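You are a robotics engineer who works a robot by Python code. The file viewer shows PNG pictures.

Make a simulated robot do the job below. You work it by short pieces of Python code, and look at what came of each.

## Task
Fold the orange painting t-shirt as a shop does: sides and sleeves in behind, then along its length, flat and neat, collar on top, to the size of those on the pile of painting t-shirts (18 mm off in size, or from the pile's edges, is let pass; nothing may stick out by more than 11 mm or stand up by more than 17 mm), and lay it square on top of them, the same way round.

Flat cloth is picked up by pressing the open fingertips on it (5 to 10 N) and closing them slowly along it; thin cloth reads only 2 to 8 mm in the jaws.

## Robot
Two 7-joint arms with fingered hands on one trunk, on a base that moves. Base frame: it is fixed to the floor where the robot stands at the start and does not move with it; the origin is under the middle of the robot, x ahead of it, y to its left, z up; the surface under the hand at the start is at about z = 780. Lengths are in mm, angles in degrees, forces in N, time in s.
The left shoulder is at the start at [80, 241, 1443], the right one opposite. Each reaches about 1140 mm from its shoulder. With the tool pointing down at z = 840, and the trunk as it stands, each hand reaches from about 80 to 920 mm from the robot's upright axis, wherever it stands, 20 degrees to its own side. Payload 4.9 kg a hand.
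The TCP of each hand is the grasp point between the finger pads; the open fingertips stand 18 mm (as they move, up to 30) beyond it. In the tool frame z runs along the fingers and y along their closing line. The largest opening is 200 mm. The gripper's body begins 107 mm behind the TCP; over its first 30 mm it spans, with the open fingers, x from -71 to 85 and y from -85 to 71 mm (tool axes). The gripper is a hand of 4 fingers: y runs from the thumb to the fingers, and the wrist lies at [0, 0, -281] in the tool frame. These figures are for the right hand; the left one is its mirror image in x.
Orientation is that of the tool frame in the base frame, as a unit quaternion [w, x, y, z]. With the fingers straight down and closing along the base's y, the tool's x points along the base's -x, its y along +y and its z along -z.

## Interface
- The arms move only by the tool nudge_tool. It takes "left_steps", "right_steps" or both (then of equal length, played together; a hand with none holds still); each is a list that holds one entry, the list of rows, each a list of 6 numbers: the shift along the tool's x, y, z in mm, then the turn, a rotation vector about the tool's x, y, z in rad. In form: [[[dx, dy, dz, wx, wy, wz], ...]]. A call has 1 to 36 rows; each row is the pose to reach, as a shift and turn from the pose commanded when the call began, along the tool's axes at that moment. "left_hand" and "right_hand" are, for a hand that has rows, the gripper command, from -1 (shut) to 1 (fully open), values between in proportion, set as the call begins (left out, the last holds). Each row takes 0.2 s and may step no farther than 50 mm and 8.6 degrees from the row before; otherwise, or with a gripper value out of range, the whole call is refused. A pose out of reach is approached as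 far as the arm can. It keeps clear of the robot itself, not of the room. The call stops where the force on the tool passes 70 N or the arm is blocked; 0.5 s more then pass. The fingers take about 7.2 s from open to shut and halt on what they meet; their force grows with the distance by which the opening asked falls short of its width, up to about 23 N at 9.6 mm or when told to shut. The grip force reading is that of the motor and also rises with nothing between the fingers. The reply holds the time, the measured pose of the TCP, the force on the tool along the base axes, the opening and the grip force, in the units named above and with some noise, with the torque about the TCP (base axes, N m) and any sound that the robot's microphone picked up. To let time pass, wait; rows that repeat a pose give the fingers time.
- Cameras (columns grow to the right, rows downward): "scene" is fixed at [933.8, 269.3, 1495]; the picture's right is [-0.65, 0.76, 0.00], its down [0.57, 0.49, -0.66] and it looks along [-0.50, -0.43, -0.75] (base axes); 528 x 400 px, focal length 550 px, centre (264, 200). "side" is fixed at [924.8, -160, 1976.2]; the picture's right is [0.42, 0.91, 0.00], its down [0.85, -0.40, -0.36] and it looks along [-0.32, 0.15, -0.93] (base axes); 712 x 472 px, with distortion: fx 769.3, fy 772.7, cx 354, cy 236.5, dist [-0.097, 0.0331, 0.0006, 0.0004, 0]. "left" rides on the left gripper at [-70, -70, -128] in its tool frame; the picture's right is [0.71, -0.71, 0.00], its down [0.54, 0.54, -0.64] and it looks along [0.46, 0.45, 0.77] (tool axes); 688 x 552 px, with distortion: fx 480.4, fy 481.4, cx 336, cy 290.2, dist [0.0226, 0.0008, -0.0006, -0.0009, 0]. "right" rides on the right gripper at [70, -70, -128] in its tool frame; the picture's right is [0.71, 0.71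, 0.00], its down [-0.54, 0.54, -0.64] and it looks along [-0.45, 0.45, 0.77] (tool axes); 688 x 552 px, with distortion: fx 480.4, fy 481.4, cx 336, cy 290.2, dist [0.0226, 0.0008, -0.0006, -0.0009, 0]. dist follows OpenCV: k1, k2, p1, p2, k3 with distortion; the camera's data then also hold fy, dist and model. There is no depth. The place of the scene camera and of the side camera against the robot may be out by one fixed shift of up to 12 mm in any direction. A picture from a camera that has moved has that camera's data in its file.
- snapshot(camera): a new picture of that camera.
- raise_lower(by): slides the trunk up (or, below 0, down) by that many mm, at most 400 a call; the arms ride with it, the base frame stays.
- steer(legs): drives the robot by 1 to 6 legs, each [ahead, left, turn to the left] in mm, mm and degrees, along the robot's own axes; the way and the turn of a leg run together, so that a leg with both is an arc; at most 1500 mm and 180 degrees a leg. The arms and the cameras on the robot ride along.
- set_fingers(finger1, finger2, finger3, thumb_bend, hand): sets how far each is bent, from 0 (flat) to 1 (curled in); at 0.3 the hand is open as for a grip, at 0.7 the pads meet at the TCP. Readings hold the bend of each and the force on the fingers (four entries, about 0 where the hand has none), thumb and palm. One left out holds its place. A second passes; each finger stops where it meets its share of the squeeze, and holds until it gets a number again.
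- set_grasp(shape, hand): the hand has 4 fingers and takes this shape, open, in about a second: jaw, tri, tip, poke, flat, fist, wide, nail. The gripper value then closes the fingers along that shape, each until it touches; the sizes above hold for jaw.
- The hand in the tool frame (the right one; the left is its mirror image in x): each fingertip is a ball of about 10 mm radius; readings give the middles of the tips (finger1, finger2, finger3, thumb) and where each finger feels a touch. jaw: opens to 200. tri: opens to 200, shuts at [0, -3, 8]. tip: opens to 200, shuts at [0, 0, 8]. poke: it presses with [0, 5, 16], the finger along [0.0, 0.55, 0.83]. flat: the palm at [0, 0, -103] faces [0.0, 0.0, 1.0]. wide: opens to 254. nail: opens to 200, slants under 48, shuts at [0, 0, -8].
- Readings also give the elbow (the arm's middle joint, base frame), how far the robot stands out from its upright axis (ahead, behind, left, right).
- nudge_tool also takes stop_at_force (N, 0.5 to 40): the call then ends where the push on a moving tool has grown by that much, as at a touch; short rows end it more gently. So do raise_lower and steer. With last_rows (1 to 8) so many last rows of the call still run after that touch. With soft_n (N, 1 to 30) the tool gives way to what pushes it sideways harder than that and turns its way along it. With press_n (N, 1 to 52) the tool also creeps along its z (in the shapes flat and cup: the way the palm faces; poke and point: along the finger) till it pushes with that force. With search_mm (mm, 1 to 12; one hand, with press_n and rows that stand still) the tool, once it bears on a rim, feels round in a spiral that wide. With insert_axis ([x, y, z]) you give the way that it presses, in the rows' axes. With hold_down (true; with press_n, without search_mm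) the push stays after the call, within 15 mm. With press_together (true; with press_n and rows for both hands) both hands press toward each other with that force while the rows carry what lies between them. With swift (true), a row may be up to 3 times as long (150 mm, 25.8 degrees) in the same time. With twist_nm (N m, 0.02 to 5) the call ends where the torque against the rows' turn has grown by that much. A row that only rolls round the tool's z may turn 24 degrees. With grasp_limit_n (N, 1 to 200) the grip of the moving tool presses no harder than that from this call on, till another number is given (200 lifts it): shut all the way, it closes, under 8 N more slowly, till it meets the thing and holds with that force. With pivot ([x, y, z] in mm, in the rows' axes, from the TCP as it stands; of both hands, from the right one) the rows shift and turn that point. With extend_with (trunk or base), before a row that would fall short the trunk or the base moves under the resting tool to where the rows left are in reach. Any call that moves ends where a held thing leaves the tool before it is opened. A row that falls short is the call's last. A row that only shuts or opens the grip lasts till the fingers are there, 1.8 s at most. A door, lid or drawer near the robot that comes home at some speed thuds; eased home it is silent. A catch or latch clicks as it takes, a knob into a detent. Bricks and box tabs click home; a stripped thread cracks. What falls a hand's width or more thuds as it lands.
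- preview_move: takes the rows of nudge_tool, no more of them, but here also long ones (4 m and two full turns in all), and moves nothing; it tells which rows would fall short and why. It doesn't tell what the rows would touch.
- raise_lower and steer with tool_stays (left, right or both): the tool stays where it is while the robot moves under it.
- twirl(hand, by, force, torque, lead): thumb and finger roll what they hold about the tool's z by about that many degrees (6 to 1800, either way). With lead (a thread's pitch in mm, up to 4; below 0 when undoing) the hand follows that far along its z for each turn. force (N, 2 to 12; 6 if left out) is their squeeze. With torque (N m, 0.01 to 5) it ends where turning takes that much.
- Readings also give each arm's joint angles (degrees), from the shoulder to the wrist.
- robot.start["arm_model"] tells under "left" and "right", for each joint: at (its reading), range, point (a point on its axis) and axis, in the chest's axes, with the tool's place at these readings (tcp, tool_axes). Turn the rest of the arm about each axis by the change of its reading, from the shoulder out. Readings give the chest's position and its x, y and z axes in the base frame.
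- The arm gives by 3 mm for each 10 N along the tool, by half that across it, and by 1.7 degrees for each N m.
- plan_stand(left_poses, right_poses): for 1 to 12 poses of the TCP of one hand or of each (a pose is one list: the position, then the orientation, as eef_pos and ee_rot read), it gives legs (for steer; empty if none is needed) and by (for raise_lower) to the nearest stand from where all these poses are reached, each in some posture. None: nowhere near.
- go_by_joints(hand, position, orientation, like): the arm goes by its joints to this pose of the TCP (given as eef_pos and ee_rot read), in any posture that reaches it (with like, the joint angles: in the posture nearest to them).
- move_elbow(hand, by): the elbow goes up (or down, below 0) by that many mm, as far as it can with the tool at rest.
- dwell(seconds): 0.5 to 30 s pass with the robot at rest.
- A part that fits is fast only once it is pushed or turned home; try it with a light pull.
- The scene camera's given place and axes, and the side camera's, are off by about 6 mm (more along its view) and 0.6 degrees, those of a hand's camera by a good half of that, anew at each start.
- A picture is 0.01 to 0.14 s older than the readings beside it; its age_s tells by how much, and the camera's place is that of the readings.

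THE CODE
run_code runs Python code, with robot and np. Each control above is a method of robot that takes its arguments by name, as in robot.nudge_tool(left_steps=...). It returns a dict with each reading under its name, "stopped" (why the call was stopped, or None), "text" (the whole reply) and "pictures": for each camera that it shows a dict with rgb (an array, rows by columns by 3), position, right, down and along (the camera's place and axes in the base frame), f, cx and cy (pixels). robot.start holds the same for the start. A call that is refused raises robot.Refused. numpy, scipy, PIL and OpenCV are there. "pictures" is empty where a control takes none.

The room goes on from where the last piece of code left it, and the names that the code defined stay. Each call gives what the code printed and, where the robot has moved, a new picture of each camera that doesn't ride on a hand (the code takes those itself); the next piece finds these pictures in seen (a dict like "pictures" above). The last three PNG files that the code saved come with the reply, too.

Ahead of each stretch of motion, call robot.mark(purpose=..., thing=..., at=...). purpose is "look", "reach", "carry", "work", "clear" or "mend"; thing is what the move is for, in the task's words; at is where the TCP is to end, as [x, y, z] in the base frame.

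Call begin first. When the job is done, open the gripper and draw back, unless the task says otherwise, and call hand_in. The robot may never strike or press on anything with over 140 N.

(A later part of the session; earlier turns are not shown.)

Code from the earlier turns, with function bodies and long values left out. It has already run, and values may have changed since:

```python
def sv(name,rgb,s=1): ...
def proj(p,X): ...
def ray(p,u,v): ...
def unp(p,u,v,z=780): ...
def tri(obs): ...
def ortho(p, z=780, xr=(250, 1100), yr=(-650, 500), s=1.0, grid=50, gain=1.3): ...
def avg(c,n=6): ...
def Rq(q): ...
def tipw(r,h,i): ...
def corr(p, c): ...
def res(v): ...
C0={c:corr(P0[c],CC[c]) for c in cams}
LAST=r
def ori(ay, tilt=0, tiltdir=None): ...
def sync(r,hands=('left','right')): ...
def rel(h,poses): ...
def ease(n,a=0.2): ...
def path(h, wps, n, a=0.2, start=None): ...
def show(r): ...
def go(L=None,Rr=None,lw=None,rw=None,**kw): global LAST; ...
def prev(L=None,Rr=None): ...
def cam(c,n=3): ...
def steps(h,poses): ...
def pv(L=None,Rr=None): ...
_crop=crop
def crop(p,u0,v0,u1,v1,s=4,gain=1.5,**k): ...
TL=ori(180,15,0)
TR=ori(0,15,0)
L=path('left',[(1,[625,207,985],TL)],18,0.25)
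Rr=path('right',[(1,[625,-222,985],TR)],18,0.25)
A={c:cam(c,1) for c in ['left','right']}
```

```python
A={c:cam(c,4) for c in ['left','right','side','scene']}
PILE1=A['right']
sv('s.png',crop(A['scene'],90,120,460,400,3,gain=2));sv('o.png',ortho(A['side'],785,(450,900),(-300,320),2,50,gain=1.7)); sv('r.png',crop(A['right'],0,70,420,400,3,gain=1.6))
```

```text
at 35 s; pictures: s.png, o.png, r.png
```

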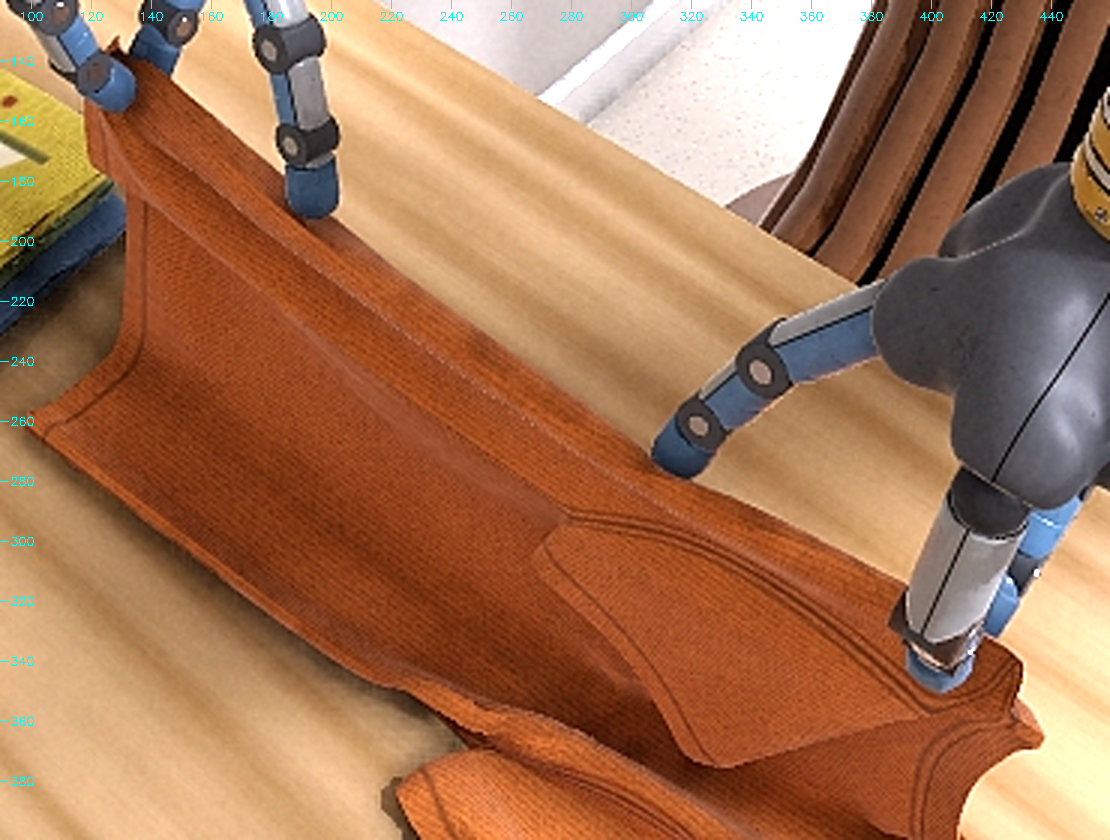

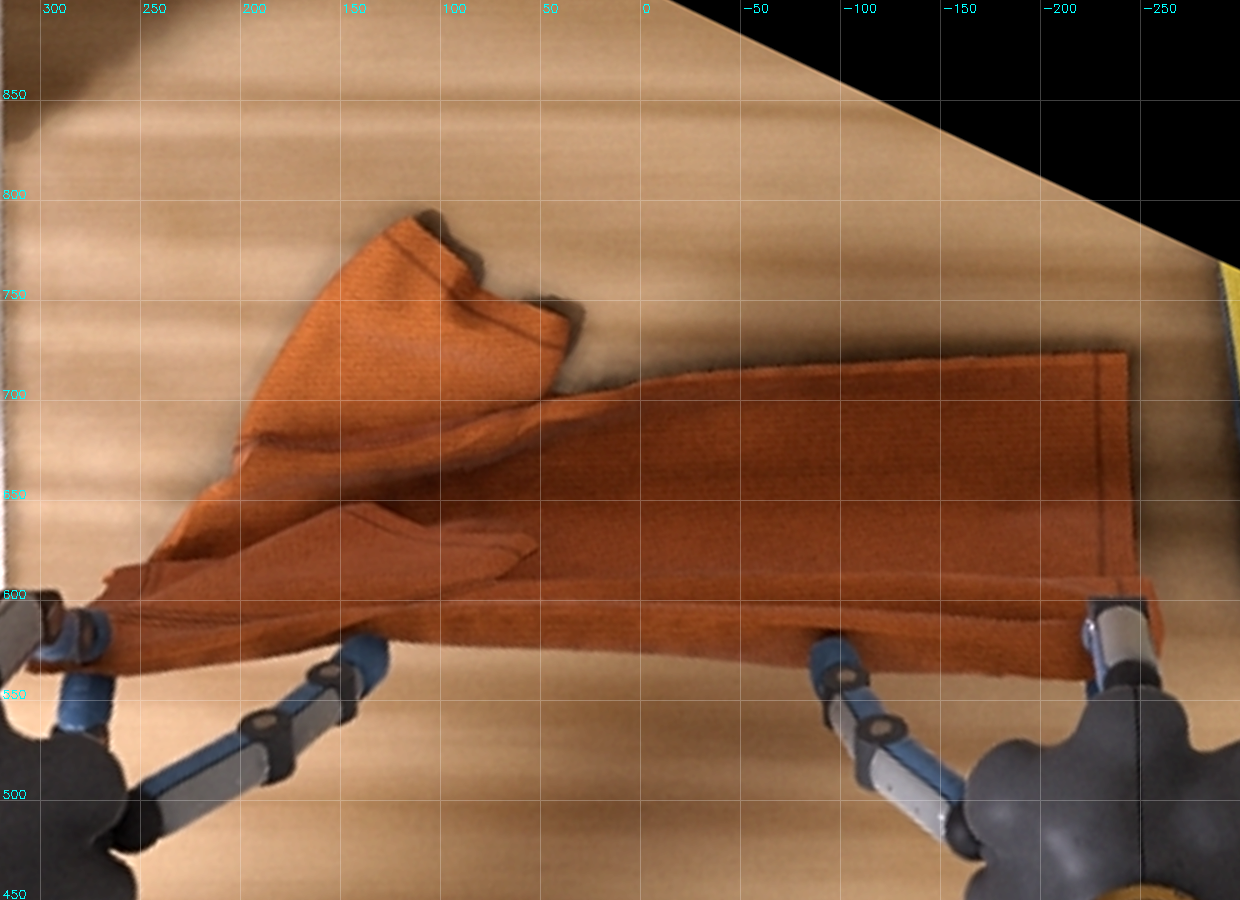

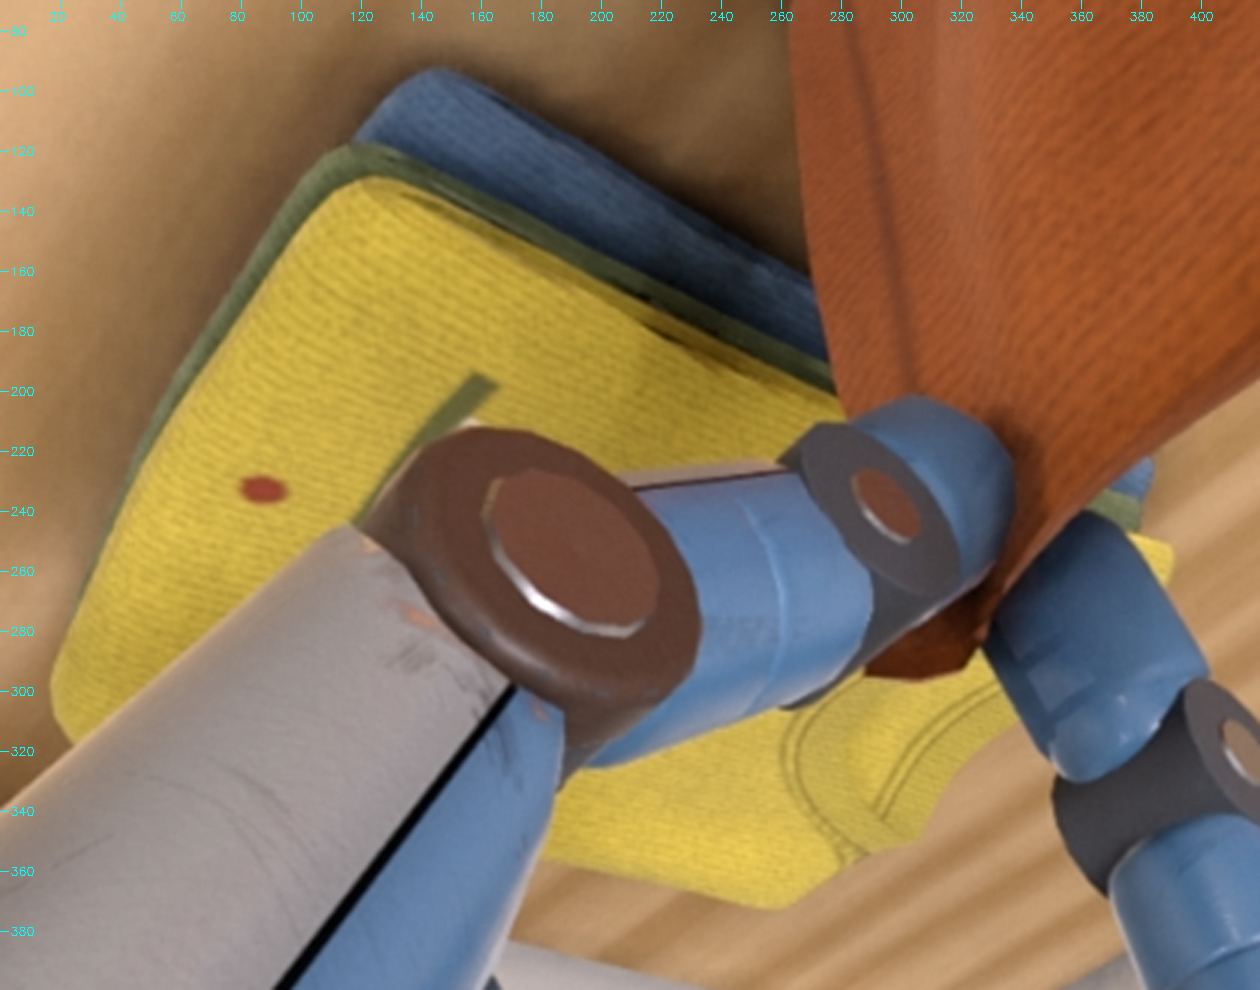

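```python
TL=ori(180,13,0);TR=ori(0,13,0)
robot.mark(purpose='work',thing='orange painting t-shirt (turn over and fold in the first side)',at=[420,-222,810])
L=path('left',[(0.45,[515,207,895],TL),(0.8,[445,207,828],TL),(1,[420,207,811],TL)],20,0.25)
Rr=path('right',[(0.45,[515,-222,895],TR),(0.8,[445,-222,828],TR),(1,[420,-222,811],TR)],20,0.25)
t=pv(L,Rr);print(t)
if 'every row' in t:
    r=go(L,Rr)
    A={c:cam(c,2) for c in ['left','right','side']}
    sv('l.png',A['left']['rgb'],1.3);sv('r.png',A['right']['rgb'],1.3);sv('o.png',ortho(A['side'],785,(350,900),(-300,320),2,50,gain=1.7))
```

```text
every row is in reach
t 39.7 stopped None chest [3.4, 0.1, 1443.2]
left [419.6, 207.2, 808.2] z [ 0.22  0.   -0.97] ay 179.9 F [-0.4, -1.1, 0.4] w 1.8 gf 23.8 ff [0.0, 0.0, 0.0, 0.0, 0.0, 0.0] tips [0.0, 10.4, 8.1] [-0.2, -9.1, 8.0] q [72.8, 58.9, -136.2, 127.7, -155.8, 76.6, 75.9] el [216.0, 584.0, 1187.0]
right [419.0, -222.6, 807.6] z [ 0.22 -0.   -0.97] ay 0.3 F [2.1, 0.0, 1.0] w 0.0 gf 23.3 ff [0.0, 0.0, 0.1, 0.1, 0.0, 0.1] tips [1.6, 11.3, 9.9] [0.5, -7.1, 8.5] q [89.0, 48.9, -135.8, 127.9, 20.5, -81.8, 58.4] el [114.0, -558.0, 1127.0]
at 40 s; pictures: scene, side, l.png, r.png, o.png
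```

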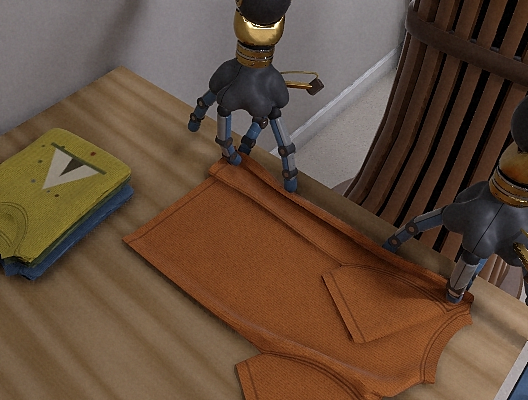

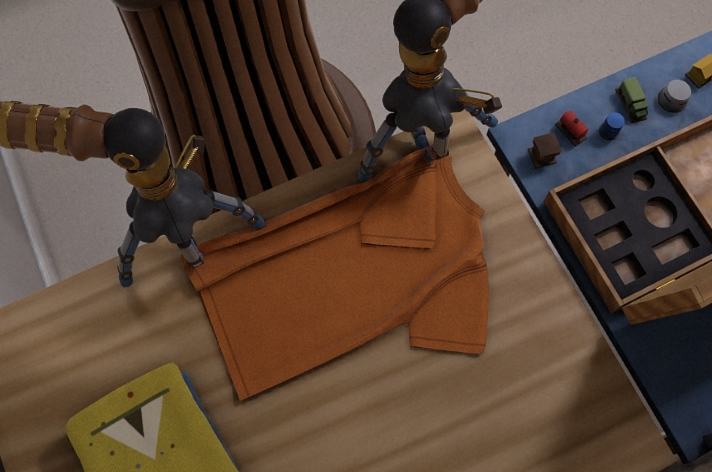

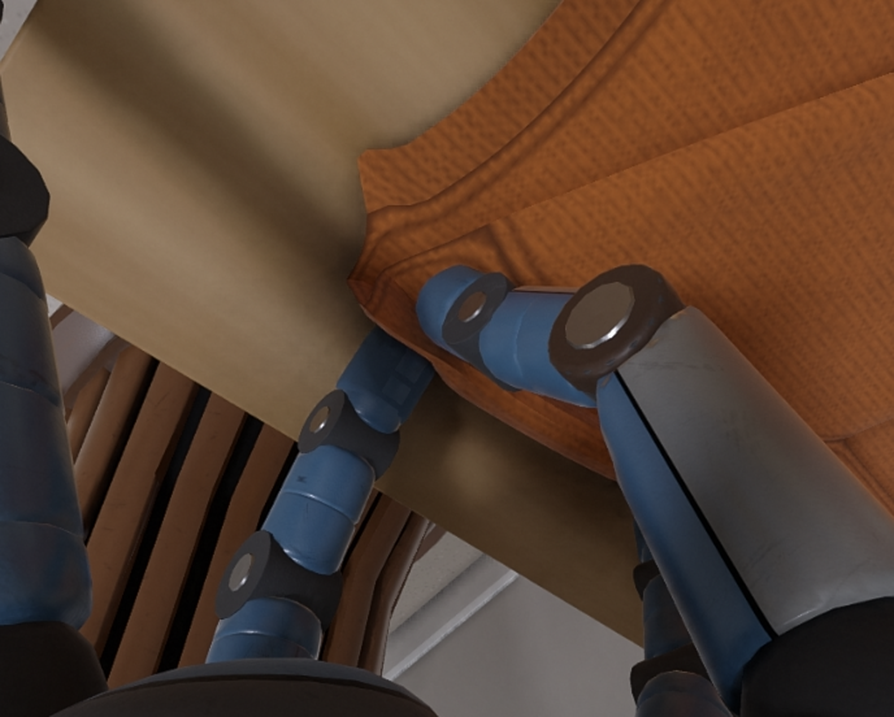

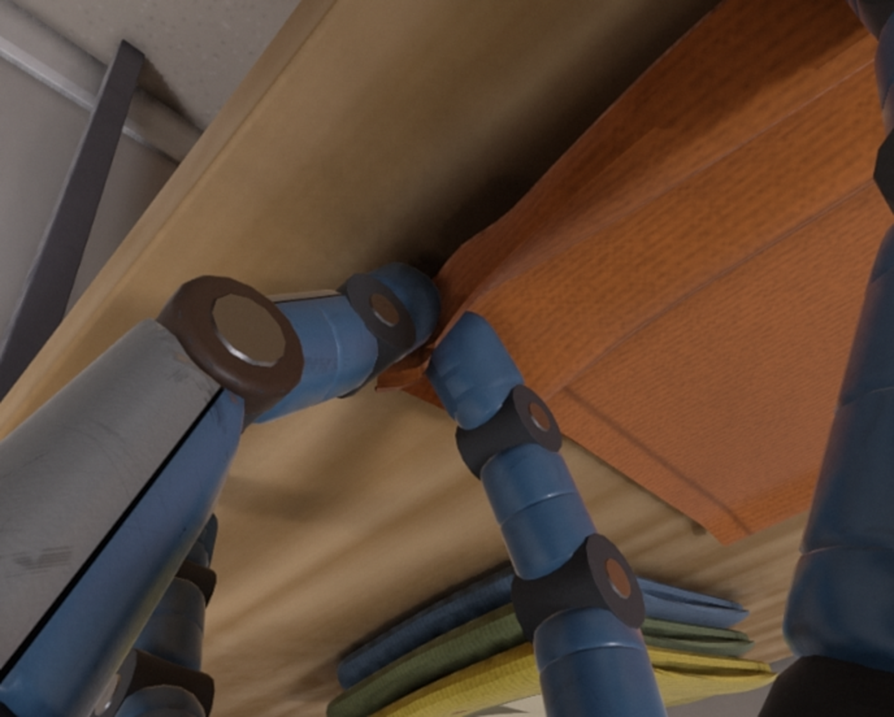

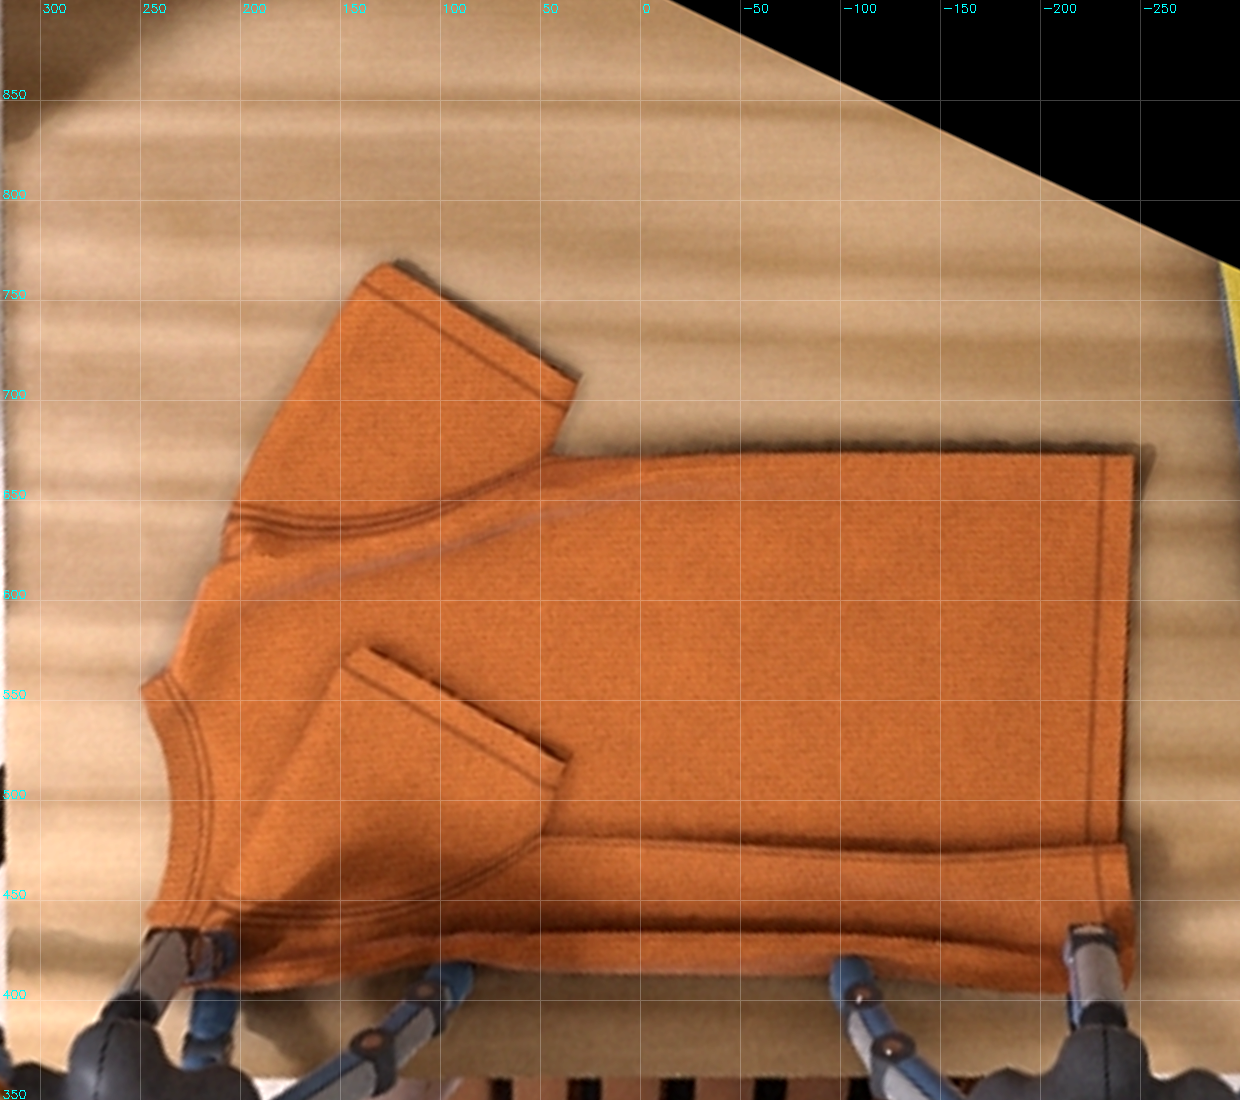

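```python
robot.mark(purpose='clear',thing='orange painting t-shirt (first side fold)',at=[470,-215,920])
def rel_path(y,R,R2):
    ps=[(np.array([420-d,y,811+h]),R) for d,h in [(0,0),(0,0),(2,0),(5,1),(8,1),(11,2),(14,3),(17,4),(20,6)]]
    return ps+path(None,[(0.4,[402,y,865],R),(1,[470,y,925],R2)],9,0.3,start=ps[-1])
L=rel_path(207,TL,ori(180,5,0));Rr=rel_path(-222,TR,ori(0,5,0))
t=pv(L,Rr);print(t)
if 'every row' in t:
    r=go(L,Rr,lw=46,rw=46)
    A={c:cam(c,2) for c in ['left','right','side','scene']}
    sv('l.png',A['left']['rgb'],1.3);sv('r.png',A['right']['rgb'],1.3);sv('o.png',ortho(A['side'],787,(350,900),(-300,320),2,50,gain=1.7))
```

```text
every row is in reach
t 44.8 stopped stopped in row 16 (right hand): the arm was blocked; the commanded pose is now the measured one chest [3.7, 0.1, 1443.5]
left [415.1, 207.4, 886.3] z [ 0.17  0.   -0.98] ay 180.0 F [-1.1, -0.1, -0.1] w 47.2 gf 0.0 ff [0.0, 0.0, 0.1, 0.0, 0.0, 0.1] tips [-0.2, 33.2, 8.1] [0.2, -32.6, 8.2] q [71.9, 62.6, -128.5, 136.1, -145.8, 84.5, 75.8] el [230.0, 596.0, 1215.0]
right [415.3, -222.6, 885.0] z [ 0.17  0.   -0.99] ay 0.1 F [1.7, -0.4, 0.6] w 46.5 gf 0.0 ff [0.1, 0.1, 0.1, 0.0, 0.1, 0.0] tips [0.2, 32.7, 7.9] [0.3, -33.2, 8.2] q [90.0, 47.0, -127.5, 136.0, 28.0, -94.7, 54.8] el [114.0, -551.0, 1120.0]
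at 45 s; hardest press of base, trunk or arm so far: 60 N; pictures: scene, side, l.png, r.png, o.png
```

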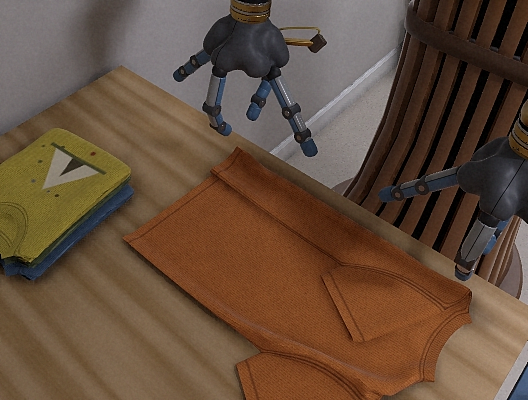

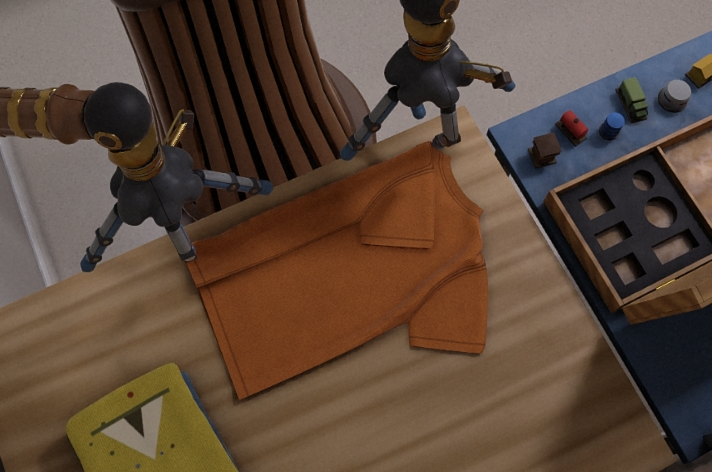

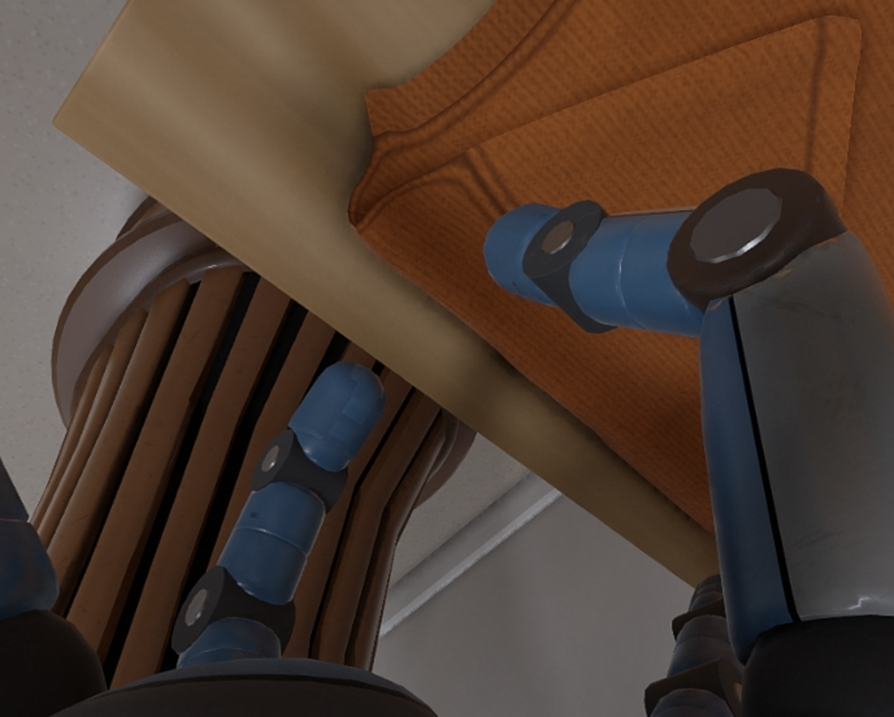

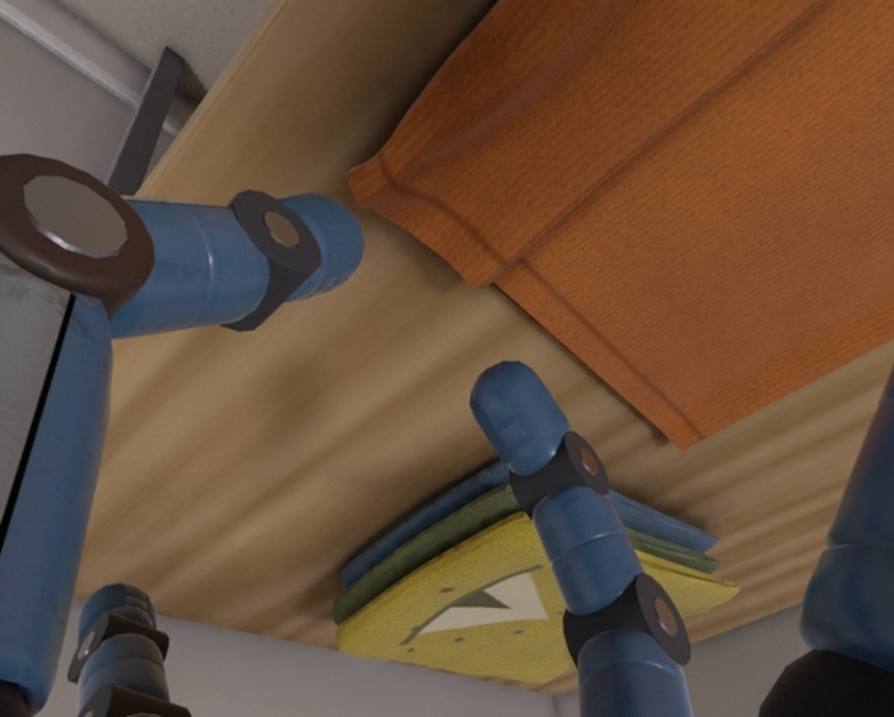

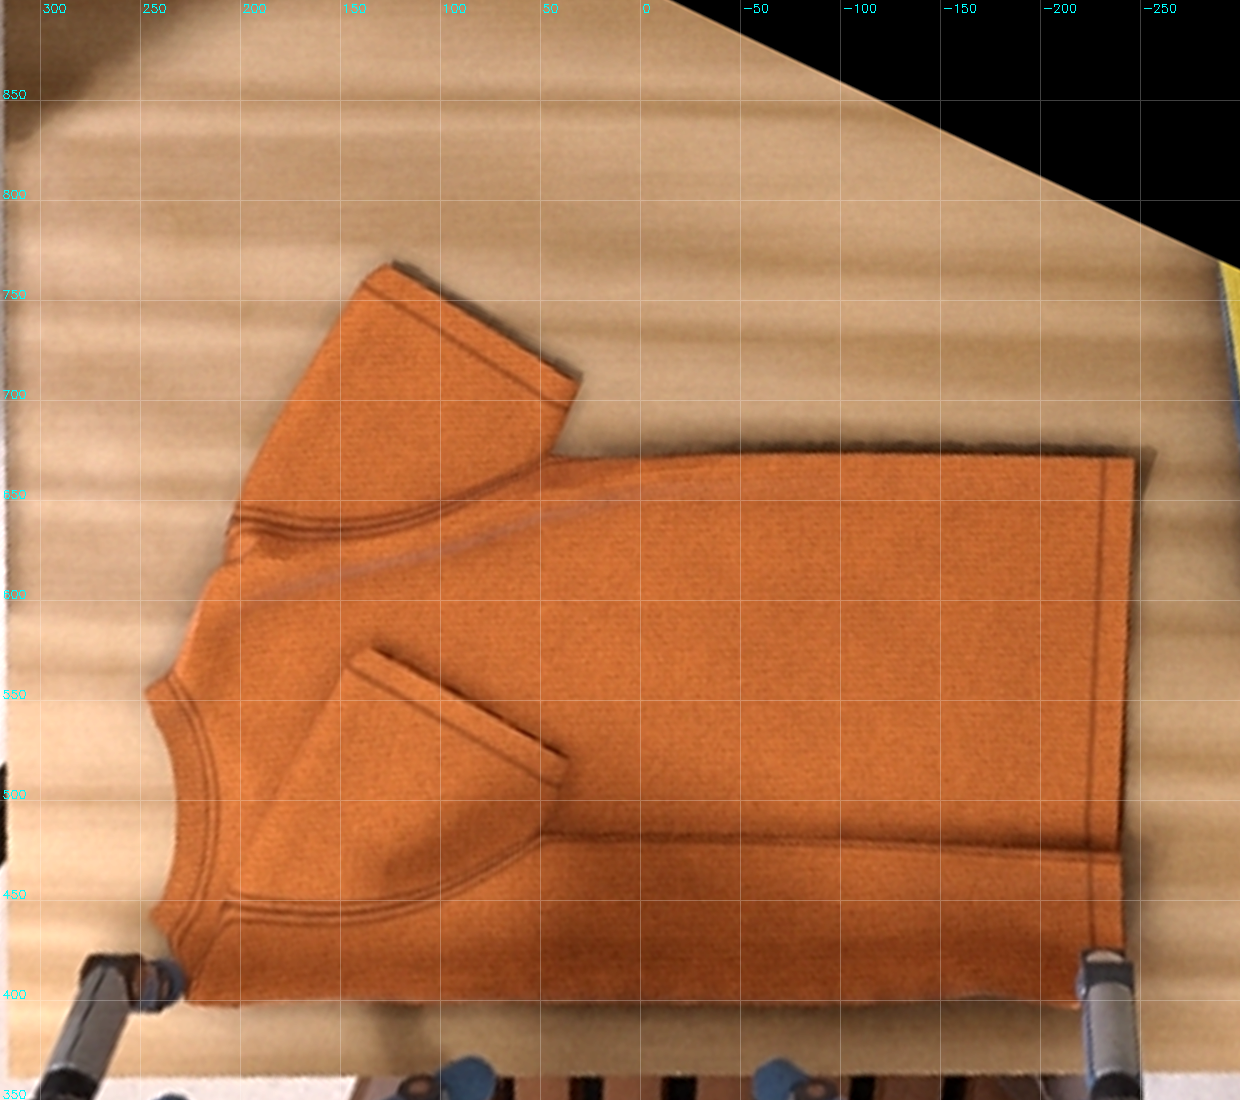

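```python
print(LAST['text'])
for uv in [(283,157),(392,62)]: print(unp(C0['scene'],*uv,0),unp(C0['scene'],uv[0]-4,uv[1]-8,80))
for uv in [(45,240),(3,115)]: print(unp(C0['side'],*uv,0))
sv('a.png',crop(A['side'],0,0,300,300,3,gain=1.5));sv('b.png',crop(A['scene'],100,0,450,200,3,gain=1.5))
```

```text
t: 44.8
left_eef_pos: [415.1, 207.4, 886.3]
left_ee_rot: [0.062, -0.704, 0.704, -0.062]
left_wrist_force: [-1.1, -0.1, -0.1]
left_moment: [-0.11, -0.18, -0.01]
left_grip_width: 47.2
left_finger_force: 0.0
left_shape: tip
left_bend: [0.0, 0.61, 0.0, 0.6]
left_finger forces: [0.0, 0.0, 0.1, 0.0, 0.0, 0.1]
left_fingertips: [[-145.2, -0.1, -14.4], [-0.2, 33.2, 8.1], [144.0, -0.2, -11.8], [0.2, -32.6, 8.2]]
left_joint angles: [71.9, 62.6, -128.5, 136.1, -145.8, 84.5, 75.8]
left_elbow: [230.0, 596.0, 1215.0]
right_eef_pos: [415.3, -222.6, 885.0]
right_ee_rot: [0.06, 0.704, 0.705, 0.062]
right_wrist_force: [1.7, -0.4, 0.6]
right_moment: [0.15, 0.38, 0.13]
right_grip_width: 46.5
right_finger_force: 0.0
right_shape: tip
right_bend: [0.0, 0.61, 0.0, 0.61]
right_finger forces: [0.1, 0.1, 0.1, 0.0, 0.1, 0.0]
right_fingertips: [[145.7, 0.1, -13.4], [0.2, 32.7, 7.9], [-145.6, -0.7, -12.4], [0.3, -33.2, 8.2]]
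right_joint angles: [90.0, 47.0, -127.5, 136.0, 28.0, -94.7, 54.8]
right_elbow: [114.0, -551.0, 1120.0]
left joints allow a turn about the tool's z of: [290.0, -130.0]
right joints allow a turn about the tool's z of: [130.0, -290.0]
the right forearm leant on something, up to 61 N
trunk travel left (down, up): [-461.0, 379.0]
robot x, y, heading: [1.3, -1.6, -0.0]
stands out: [490.0, 300.0, 680.0, 640.0]
chest position: [3.7, 0.1, 1443.5]
chest axes: [[1.0, 0.0011, -0.0023], [-0.0011, 1.0, -0.0005], [0.0023, 0.0005, 1.0]]
hardest press of base, trunk or arm so far: 60 N
stops so far: 1
stopped in row 16 (right hand): the arm was blocked; the commanded pose is now the measured one
[-272.53487993 -657.32774337    0.        ] [-231.29142258 -645.62002786   80.        ]
[-1079.03389403  -668.16829778     0.        ] [-1011.58897888  -663.41449666    80.        ]
[-134.16421393 -631.51862493    0.        ]
[-579.74889161 -632.595752      0.        ]
at 45 s; hardest press of base, trunk or arm so far: 60 N; pictures: a.png, b.png
```

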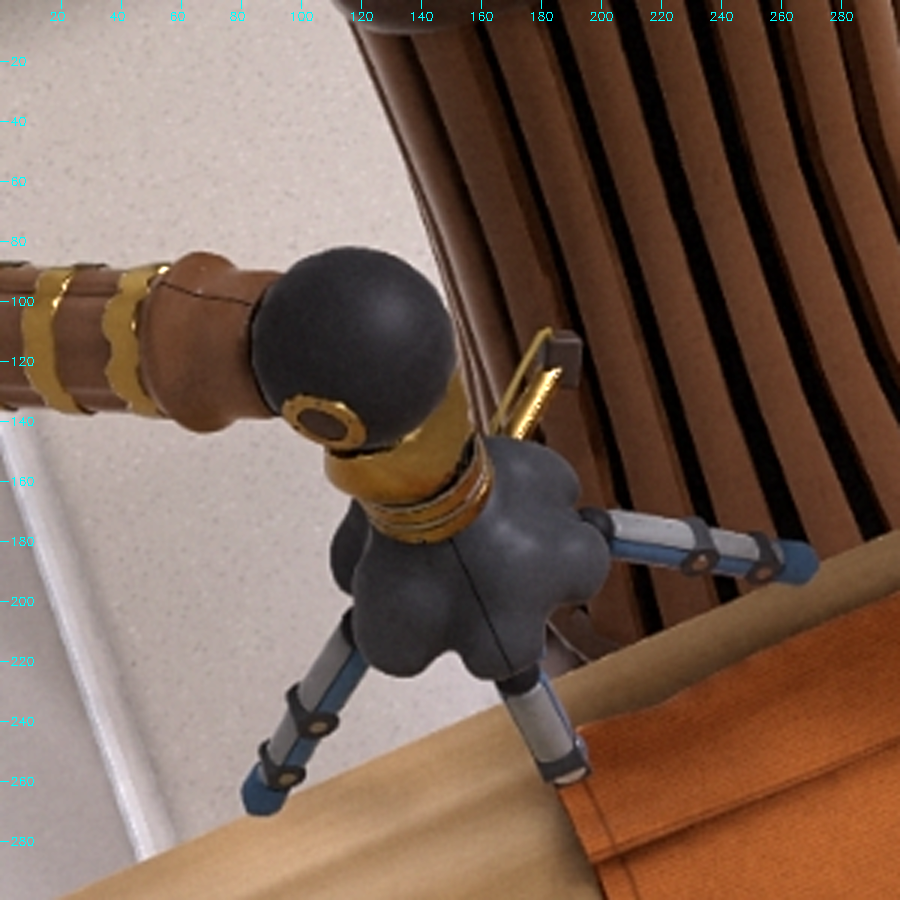

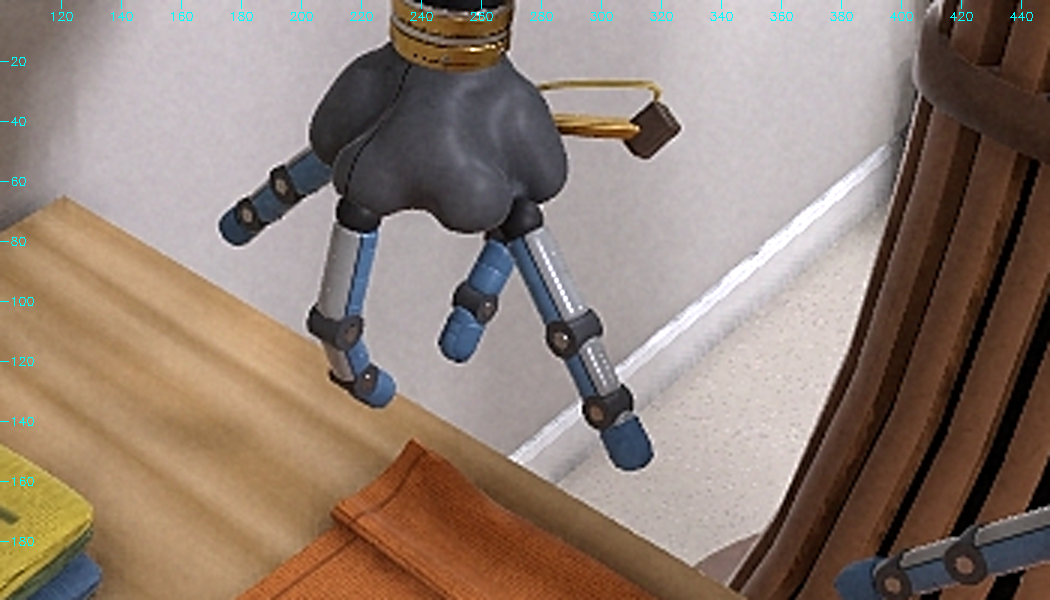

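```python
A={c:cam(c,4) for c in ['left','right','side','scene']}
sv('a.png',crop(A['scene'],110,130,490,400,3,gain=1.7));sv('b.png',crop(A['right'],240,0,640,380,3,gain=1.7));sv('c.png',crop(A['left'],240,0,688,440,2,gain=1.9))
print(tri([(A['right'],268,132),(A['scene'],237,147)]))
print(tri([(A['left'],272,174),(A['scene'],473,293)]))
print(tri([(A['right'],524,344),(A['scene'],122,239)]))
print(tri([(A['right'],370,220),(A['scene'],211,171)]))
```

```text
(array([ 404.02502839, -236.89639493,  799.60991989]), [array([-3.6, 10.2]), array([2.1, 1.5])])
(array([405.13489976, 225.59193608, 797.78956412]), [array([-1.2, -2. ]), array([-0.4, -0.6])])
(array([ 673.05273931, -244.05777575,  790.43786064]), [array([-0.8,  1.7]), array([0.7, 0.7])])
(array([ 476.85793387, -236.9336271 ,  797.42934897]), [array([-0.5,  1.2]), array([0.3, 0.3])])
at 45 s; hardest press of base, trunk or arm so far: 60 N; pictures: a.png, b.png, c.png
```

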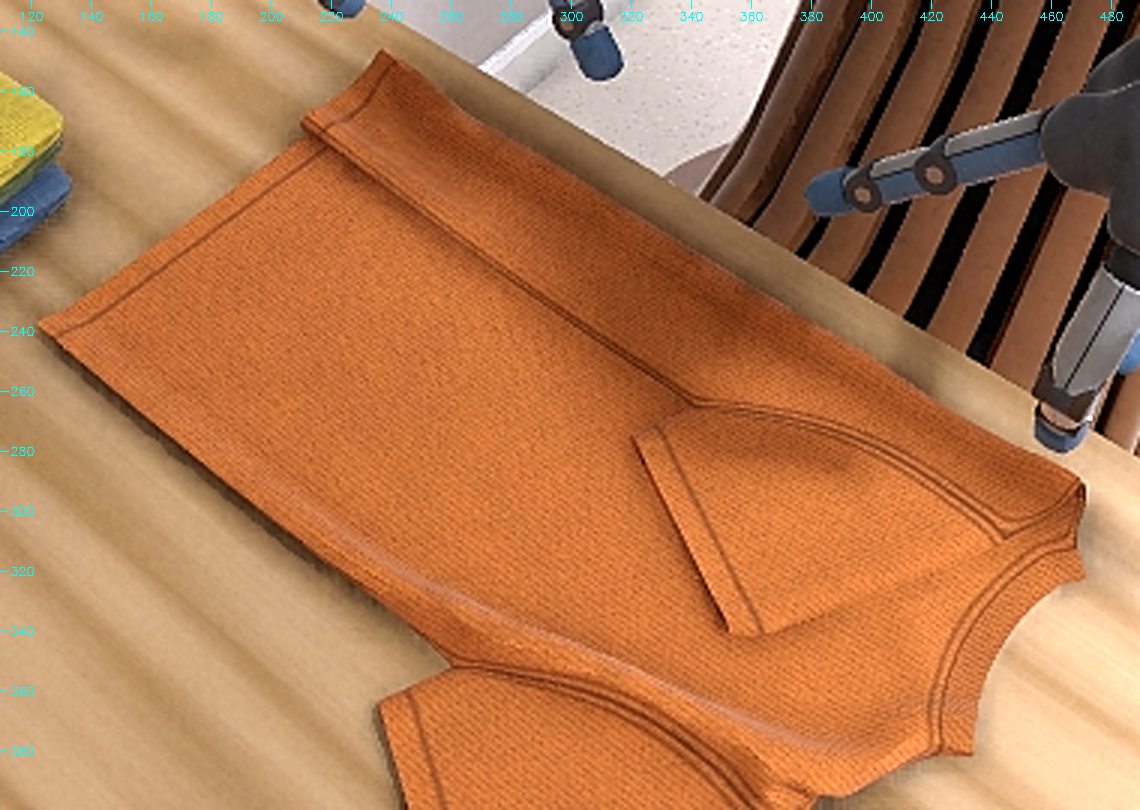

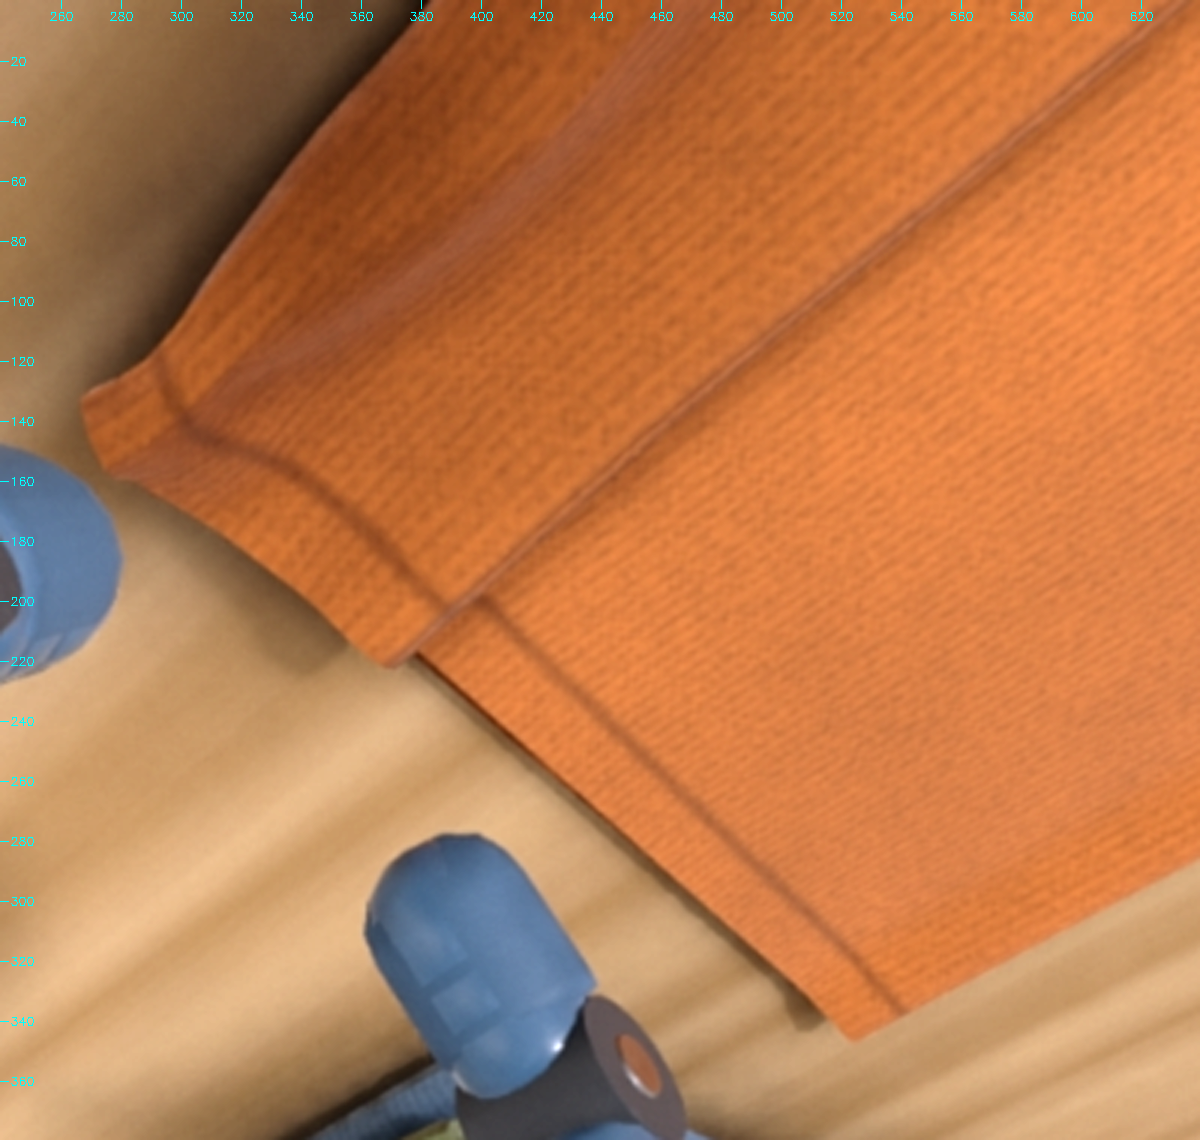

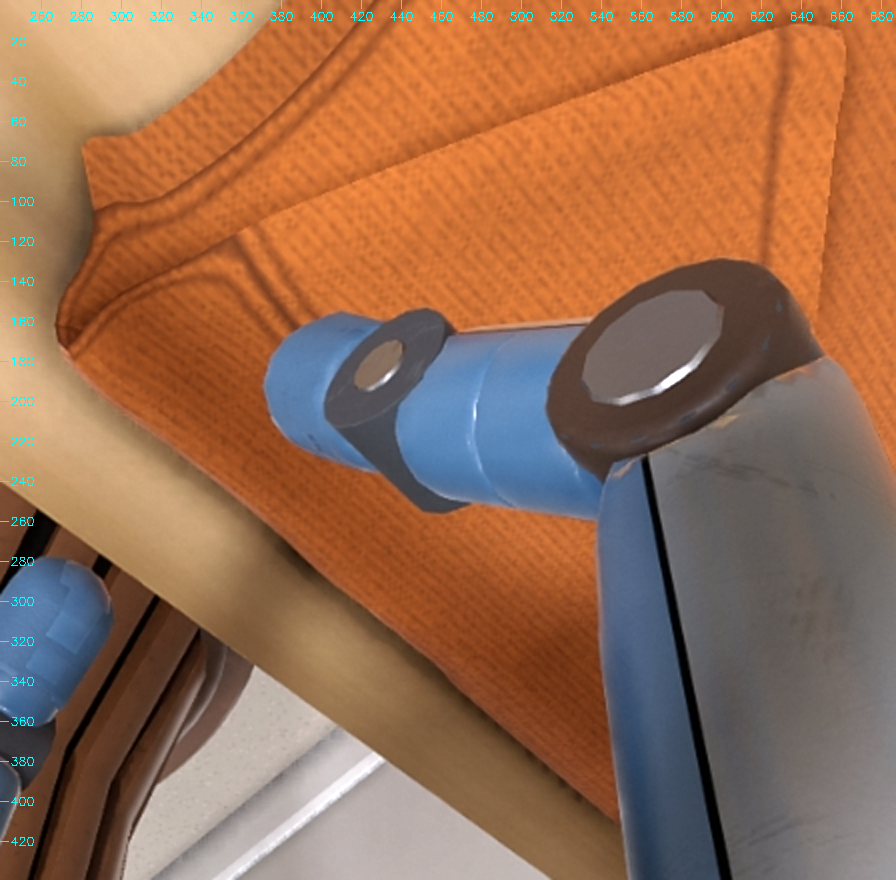

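```python
p=A['right'];Rt=Rq(LAST['right_ee_rot']);t0=np.array(LAST['right_eef_pos'])
for uv in [(46,158),(218,176)]:
    d=Rt.T@ray(p,*uv);o=Rt.T@(p['position']-t0);print(o+d*(11-o[0])/d[0])
robot.mark(purpose='mend',thing='room for the right elbow at the wall',at=[415,-122,885])
r=robot.steer(legs=[[0,100,0]]);LAST=r;show(r);sync(r)
print([l for l in r['text'].split('\n') if 'robot x' in l or 'stands' in l or 'leant' in l or 'hardest' in l])
```

```text
[ 11.         -75.55530107 -47.90694109]
[ 11.         -47.26869212 -15.0294059 ]
t 46.5 stopped None chest [3.8, 102.4, 1443.5]
left [415.0, 309.1, 885.8] z [ 0.17 -0.   -0.98] ay -180.0 F [-1.1, -2.4, -0.9] w 47.2 gf 0.1 ff [0.0, 0.0, 0.0, 0.0, 0.0, 0.0] tips [-0.2, 33.2, 8.1] [0.2, -32.6, 8.2] q [71.9, 62.5, -128.5, 136.0, -145.8, 84.5, 75.9] el [230.0, 697.0, 1214.0]
right [415.4, -120.5, 885.2] z [ 0.17  0.   -0.99] ay 0.1 F [0.9, -1.7, -1.5] w 46.5 gf 0.1 ff [0.0, 0.0, 0.1, 0.0, 0.0, 0.1] tips [0.2, 32.7, 7.9] [0.3, -33.2, 8.2] q [90.0, 47.0, -127.5, 136.0, 27.9, -94.7, 54.8] el [114.0, -450.0, 1120.0]
['robot x, y, heading: [1.1, 101.9, 0.1]', 'stands out: [490.0, 300.0, 680.0, 640.0]', 'hardest press of base, trunk or arm so far: 60 N']
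at 46 s; hardest press of base, trunk or arm so far: 60 N; pictures: scene, side
```

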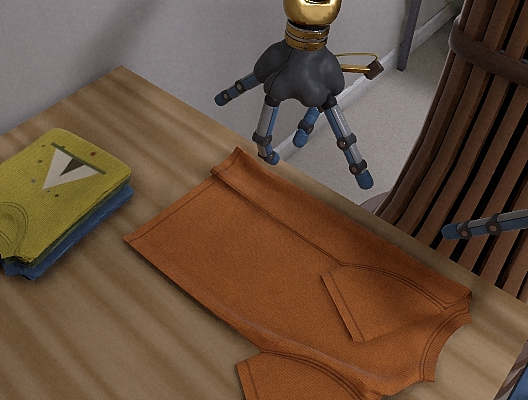

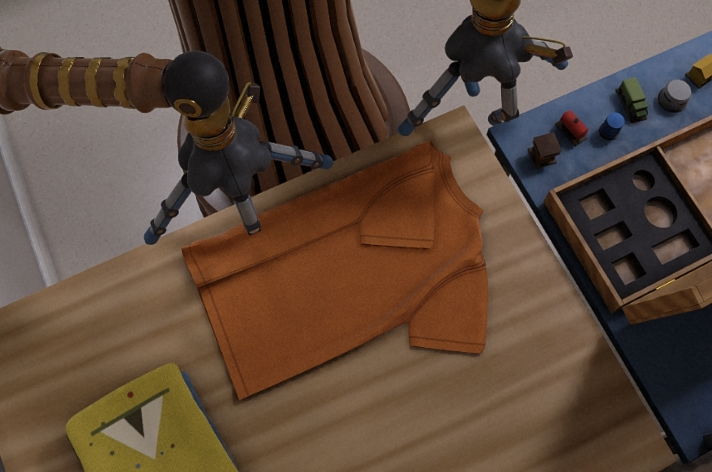

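```python
robot.mark(purpose='reach',thing='orange painting t-shirt (far hem corner)',at=[661,-215,800])
r=robot.set_fingers(hand='right',finger3=1.0,finger2=0.615,thumb_bend=0.615);LAST=r
print([l for l in r['text'].split('\n') if l.startswith('right')])
A={c:cam(c,2) for c in ['right','scene','side']}
sv('a.png',crop(A['scene'],190,20,400,200,4,gain=1.7));sv('r.png',A['right']['rgb'],1.3);sv('o.png',ortho(A['side'],787,(350,900),(-300,320),2,50,gain=1.7))
```

```text
['right_eef_pos: [415.3, -122.4, 884.8]', 'right_ee_rot: [0.06, 0.704, 0.705, 0.062]', 'right_wrist_force: [1.0, -0.7, -0.8]', 'right_mean force: [1.0, -0.66, -0.87]', 'right_moment: [0.09, 0.1, 0.1]', 'right_grip_width: 135.8', 'right_finger_force: 0.1', 'right_shape: fingers', 'right_bend: [0.0, 0.61, 0.28, 0.61]', 'right_finger forces: [0.0, 0.0, 0.0, 0.0, 0.1, 0.1]', 'right_fingertips: [[145.7, 0.1, -13.4], [0.2, 32.7, 7.9], [-112.3, 0.1, 8.5], [-0.2, -32.3, 7.8]]', 'right_joint angles: [90.0, 47.0, -127.5, 136.0, 27.9, -94.7, 54.8]', 'right_elbow: [114.0, -451.0, 1120.0]']
at 48 s; hardest press of base, trunk or arm so far: 60 N; pictures: scene, side, a.png, r.png, o.png
```

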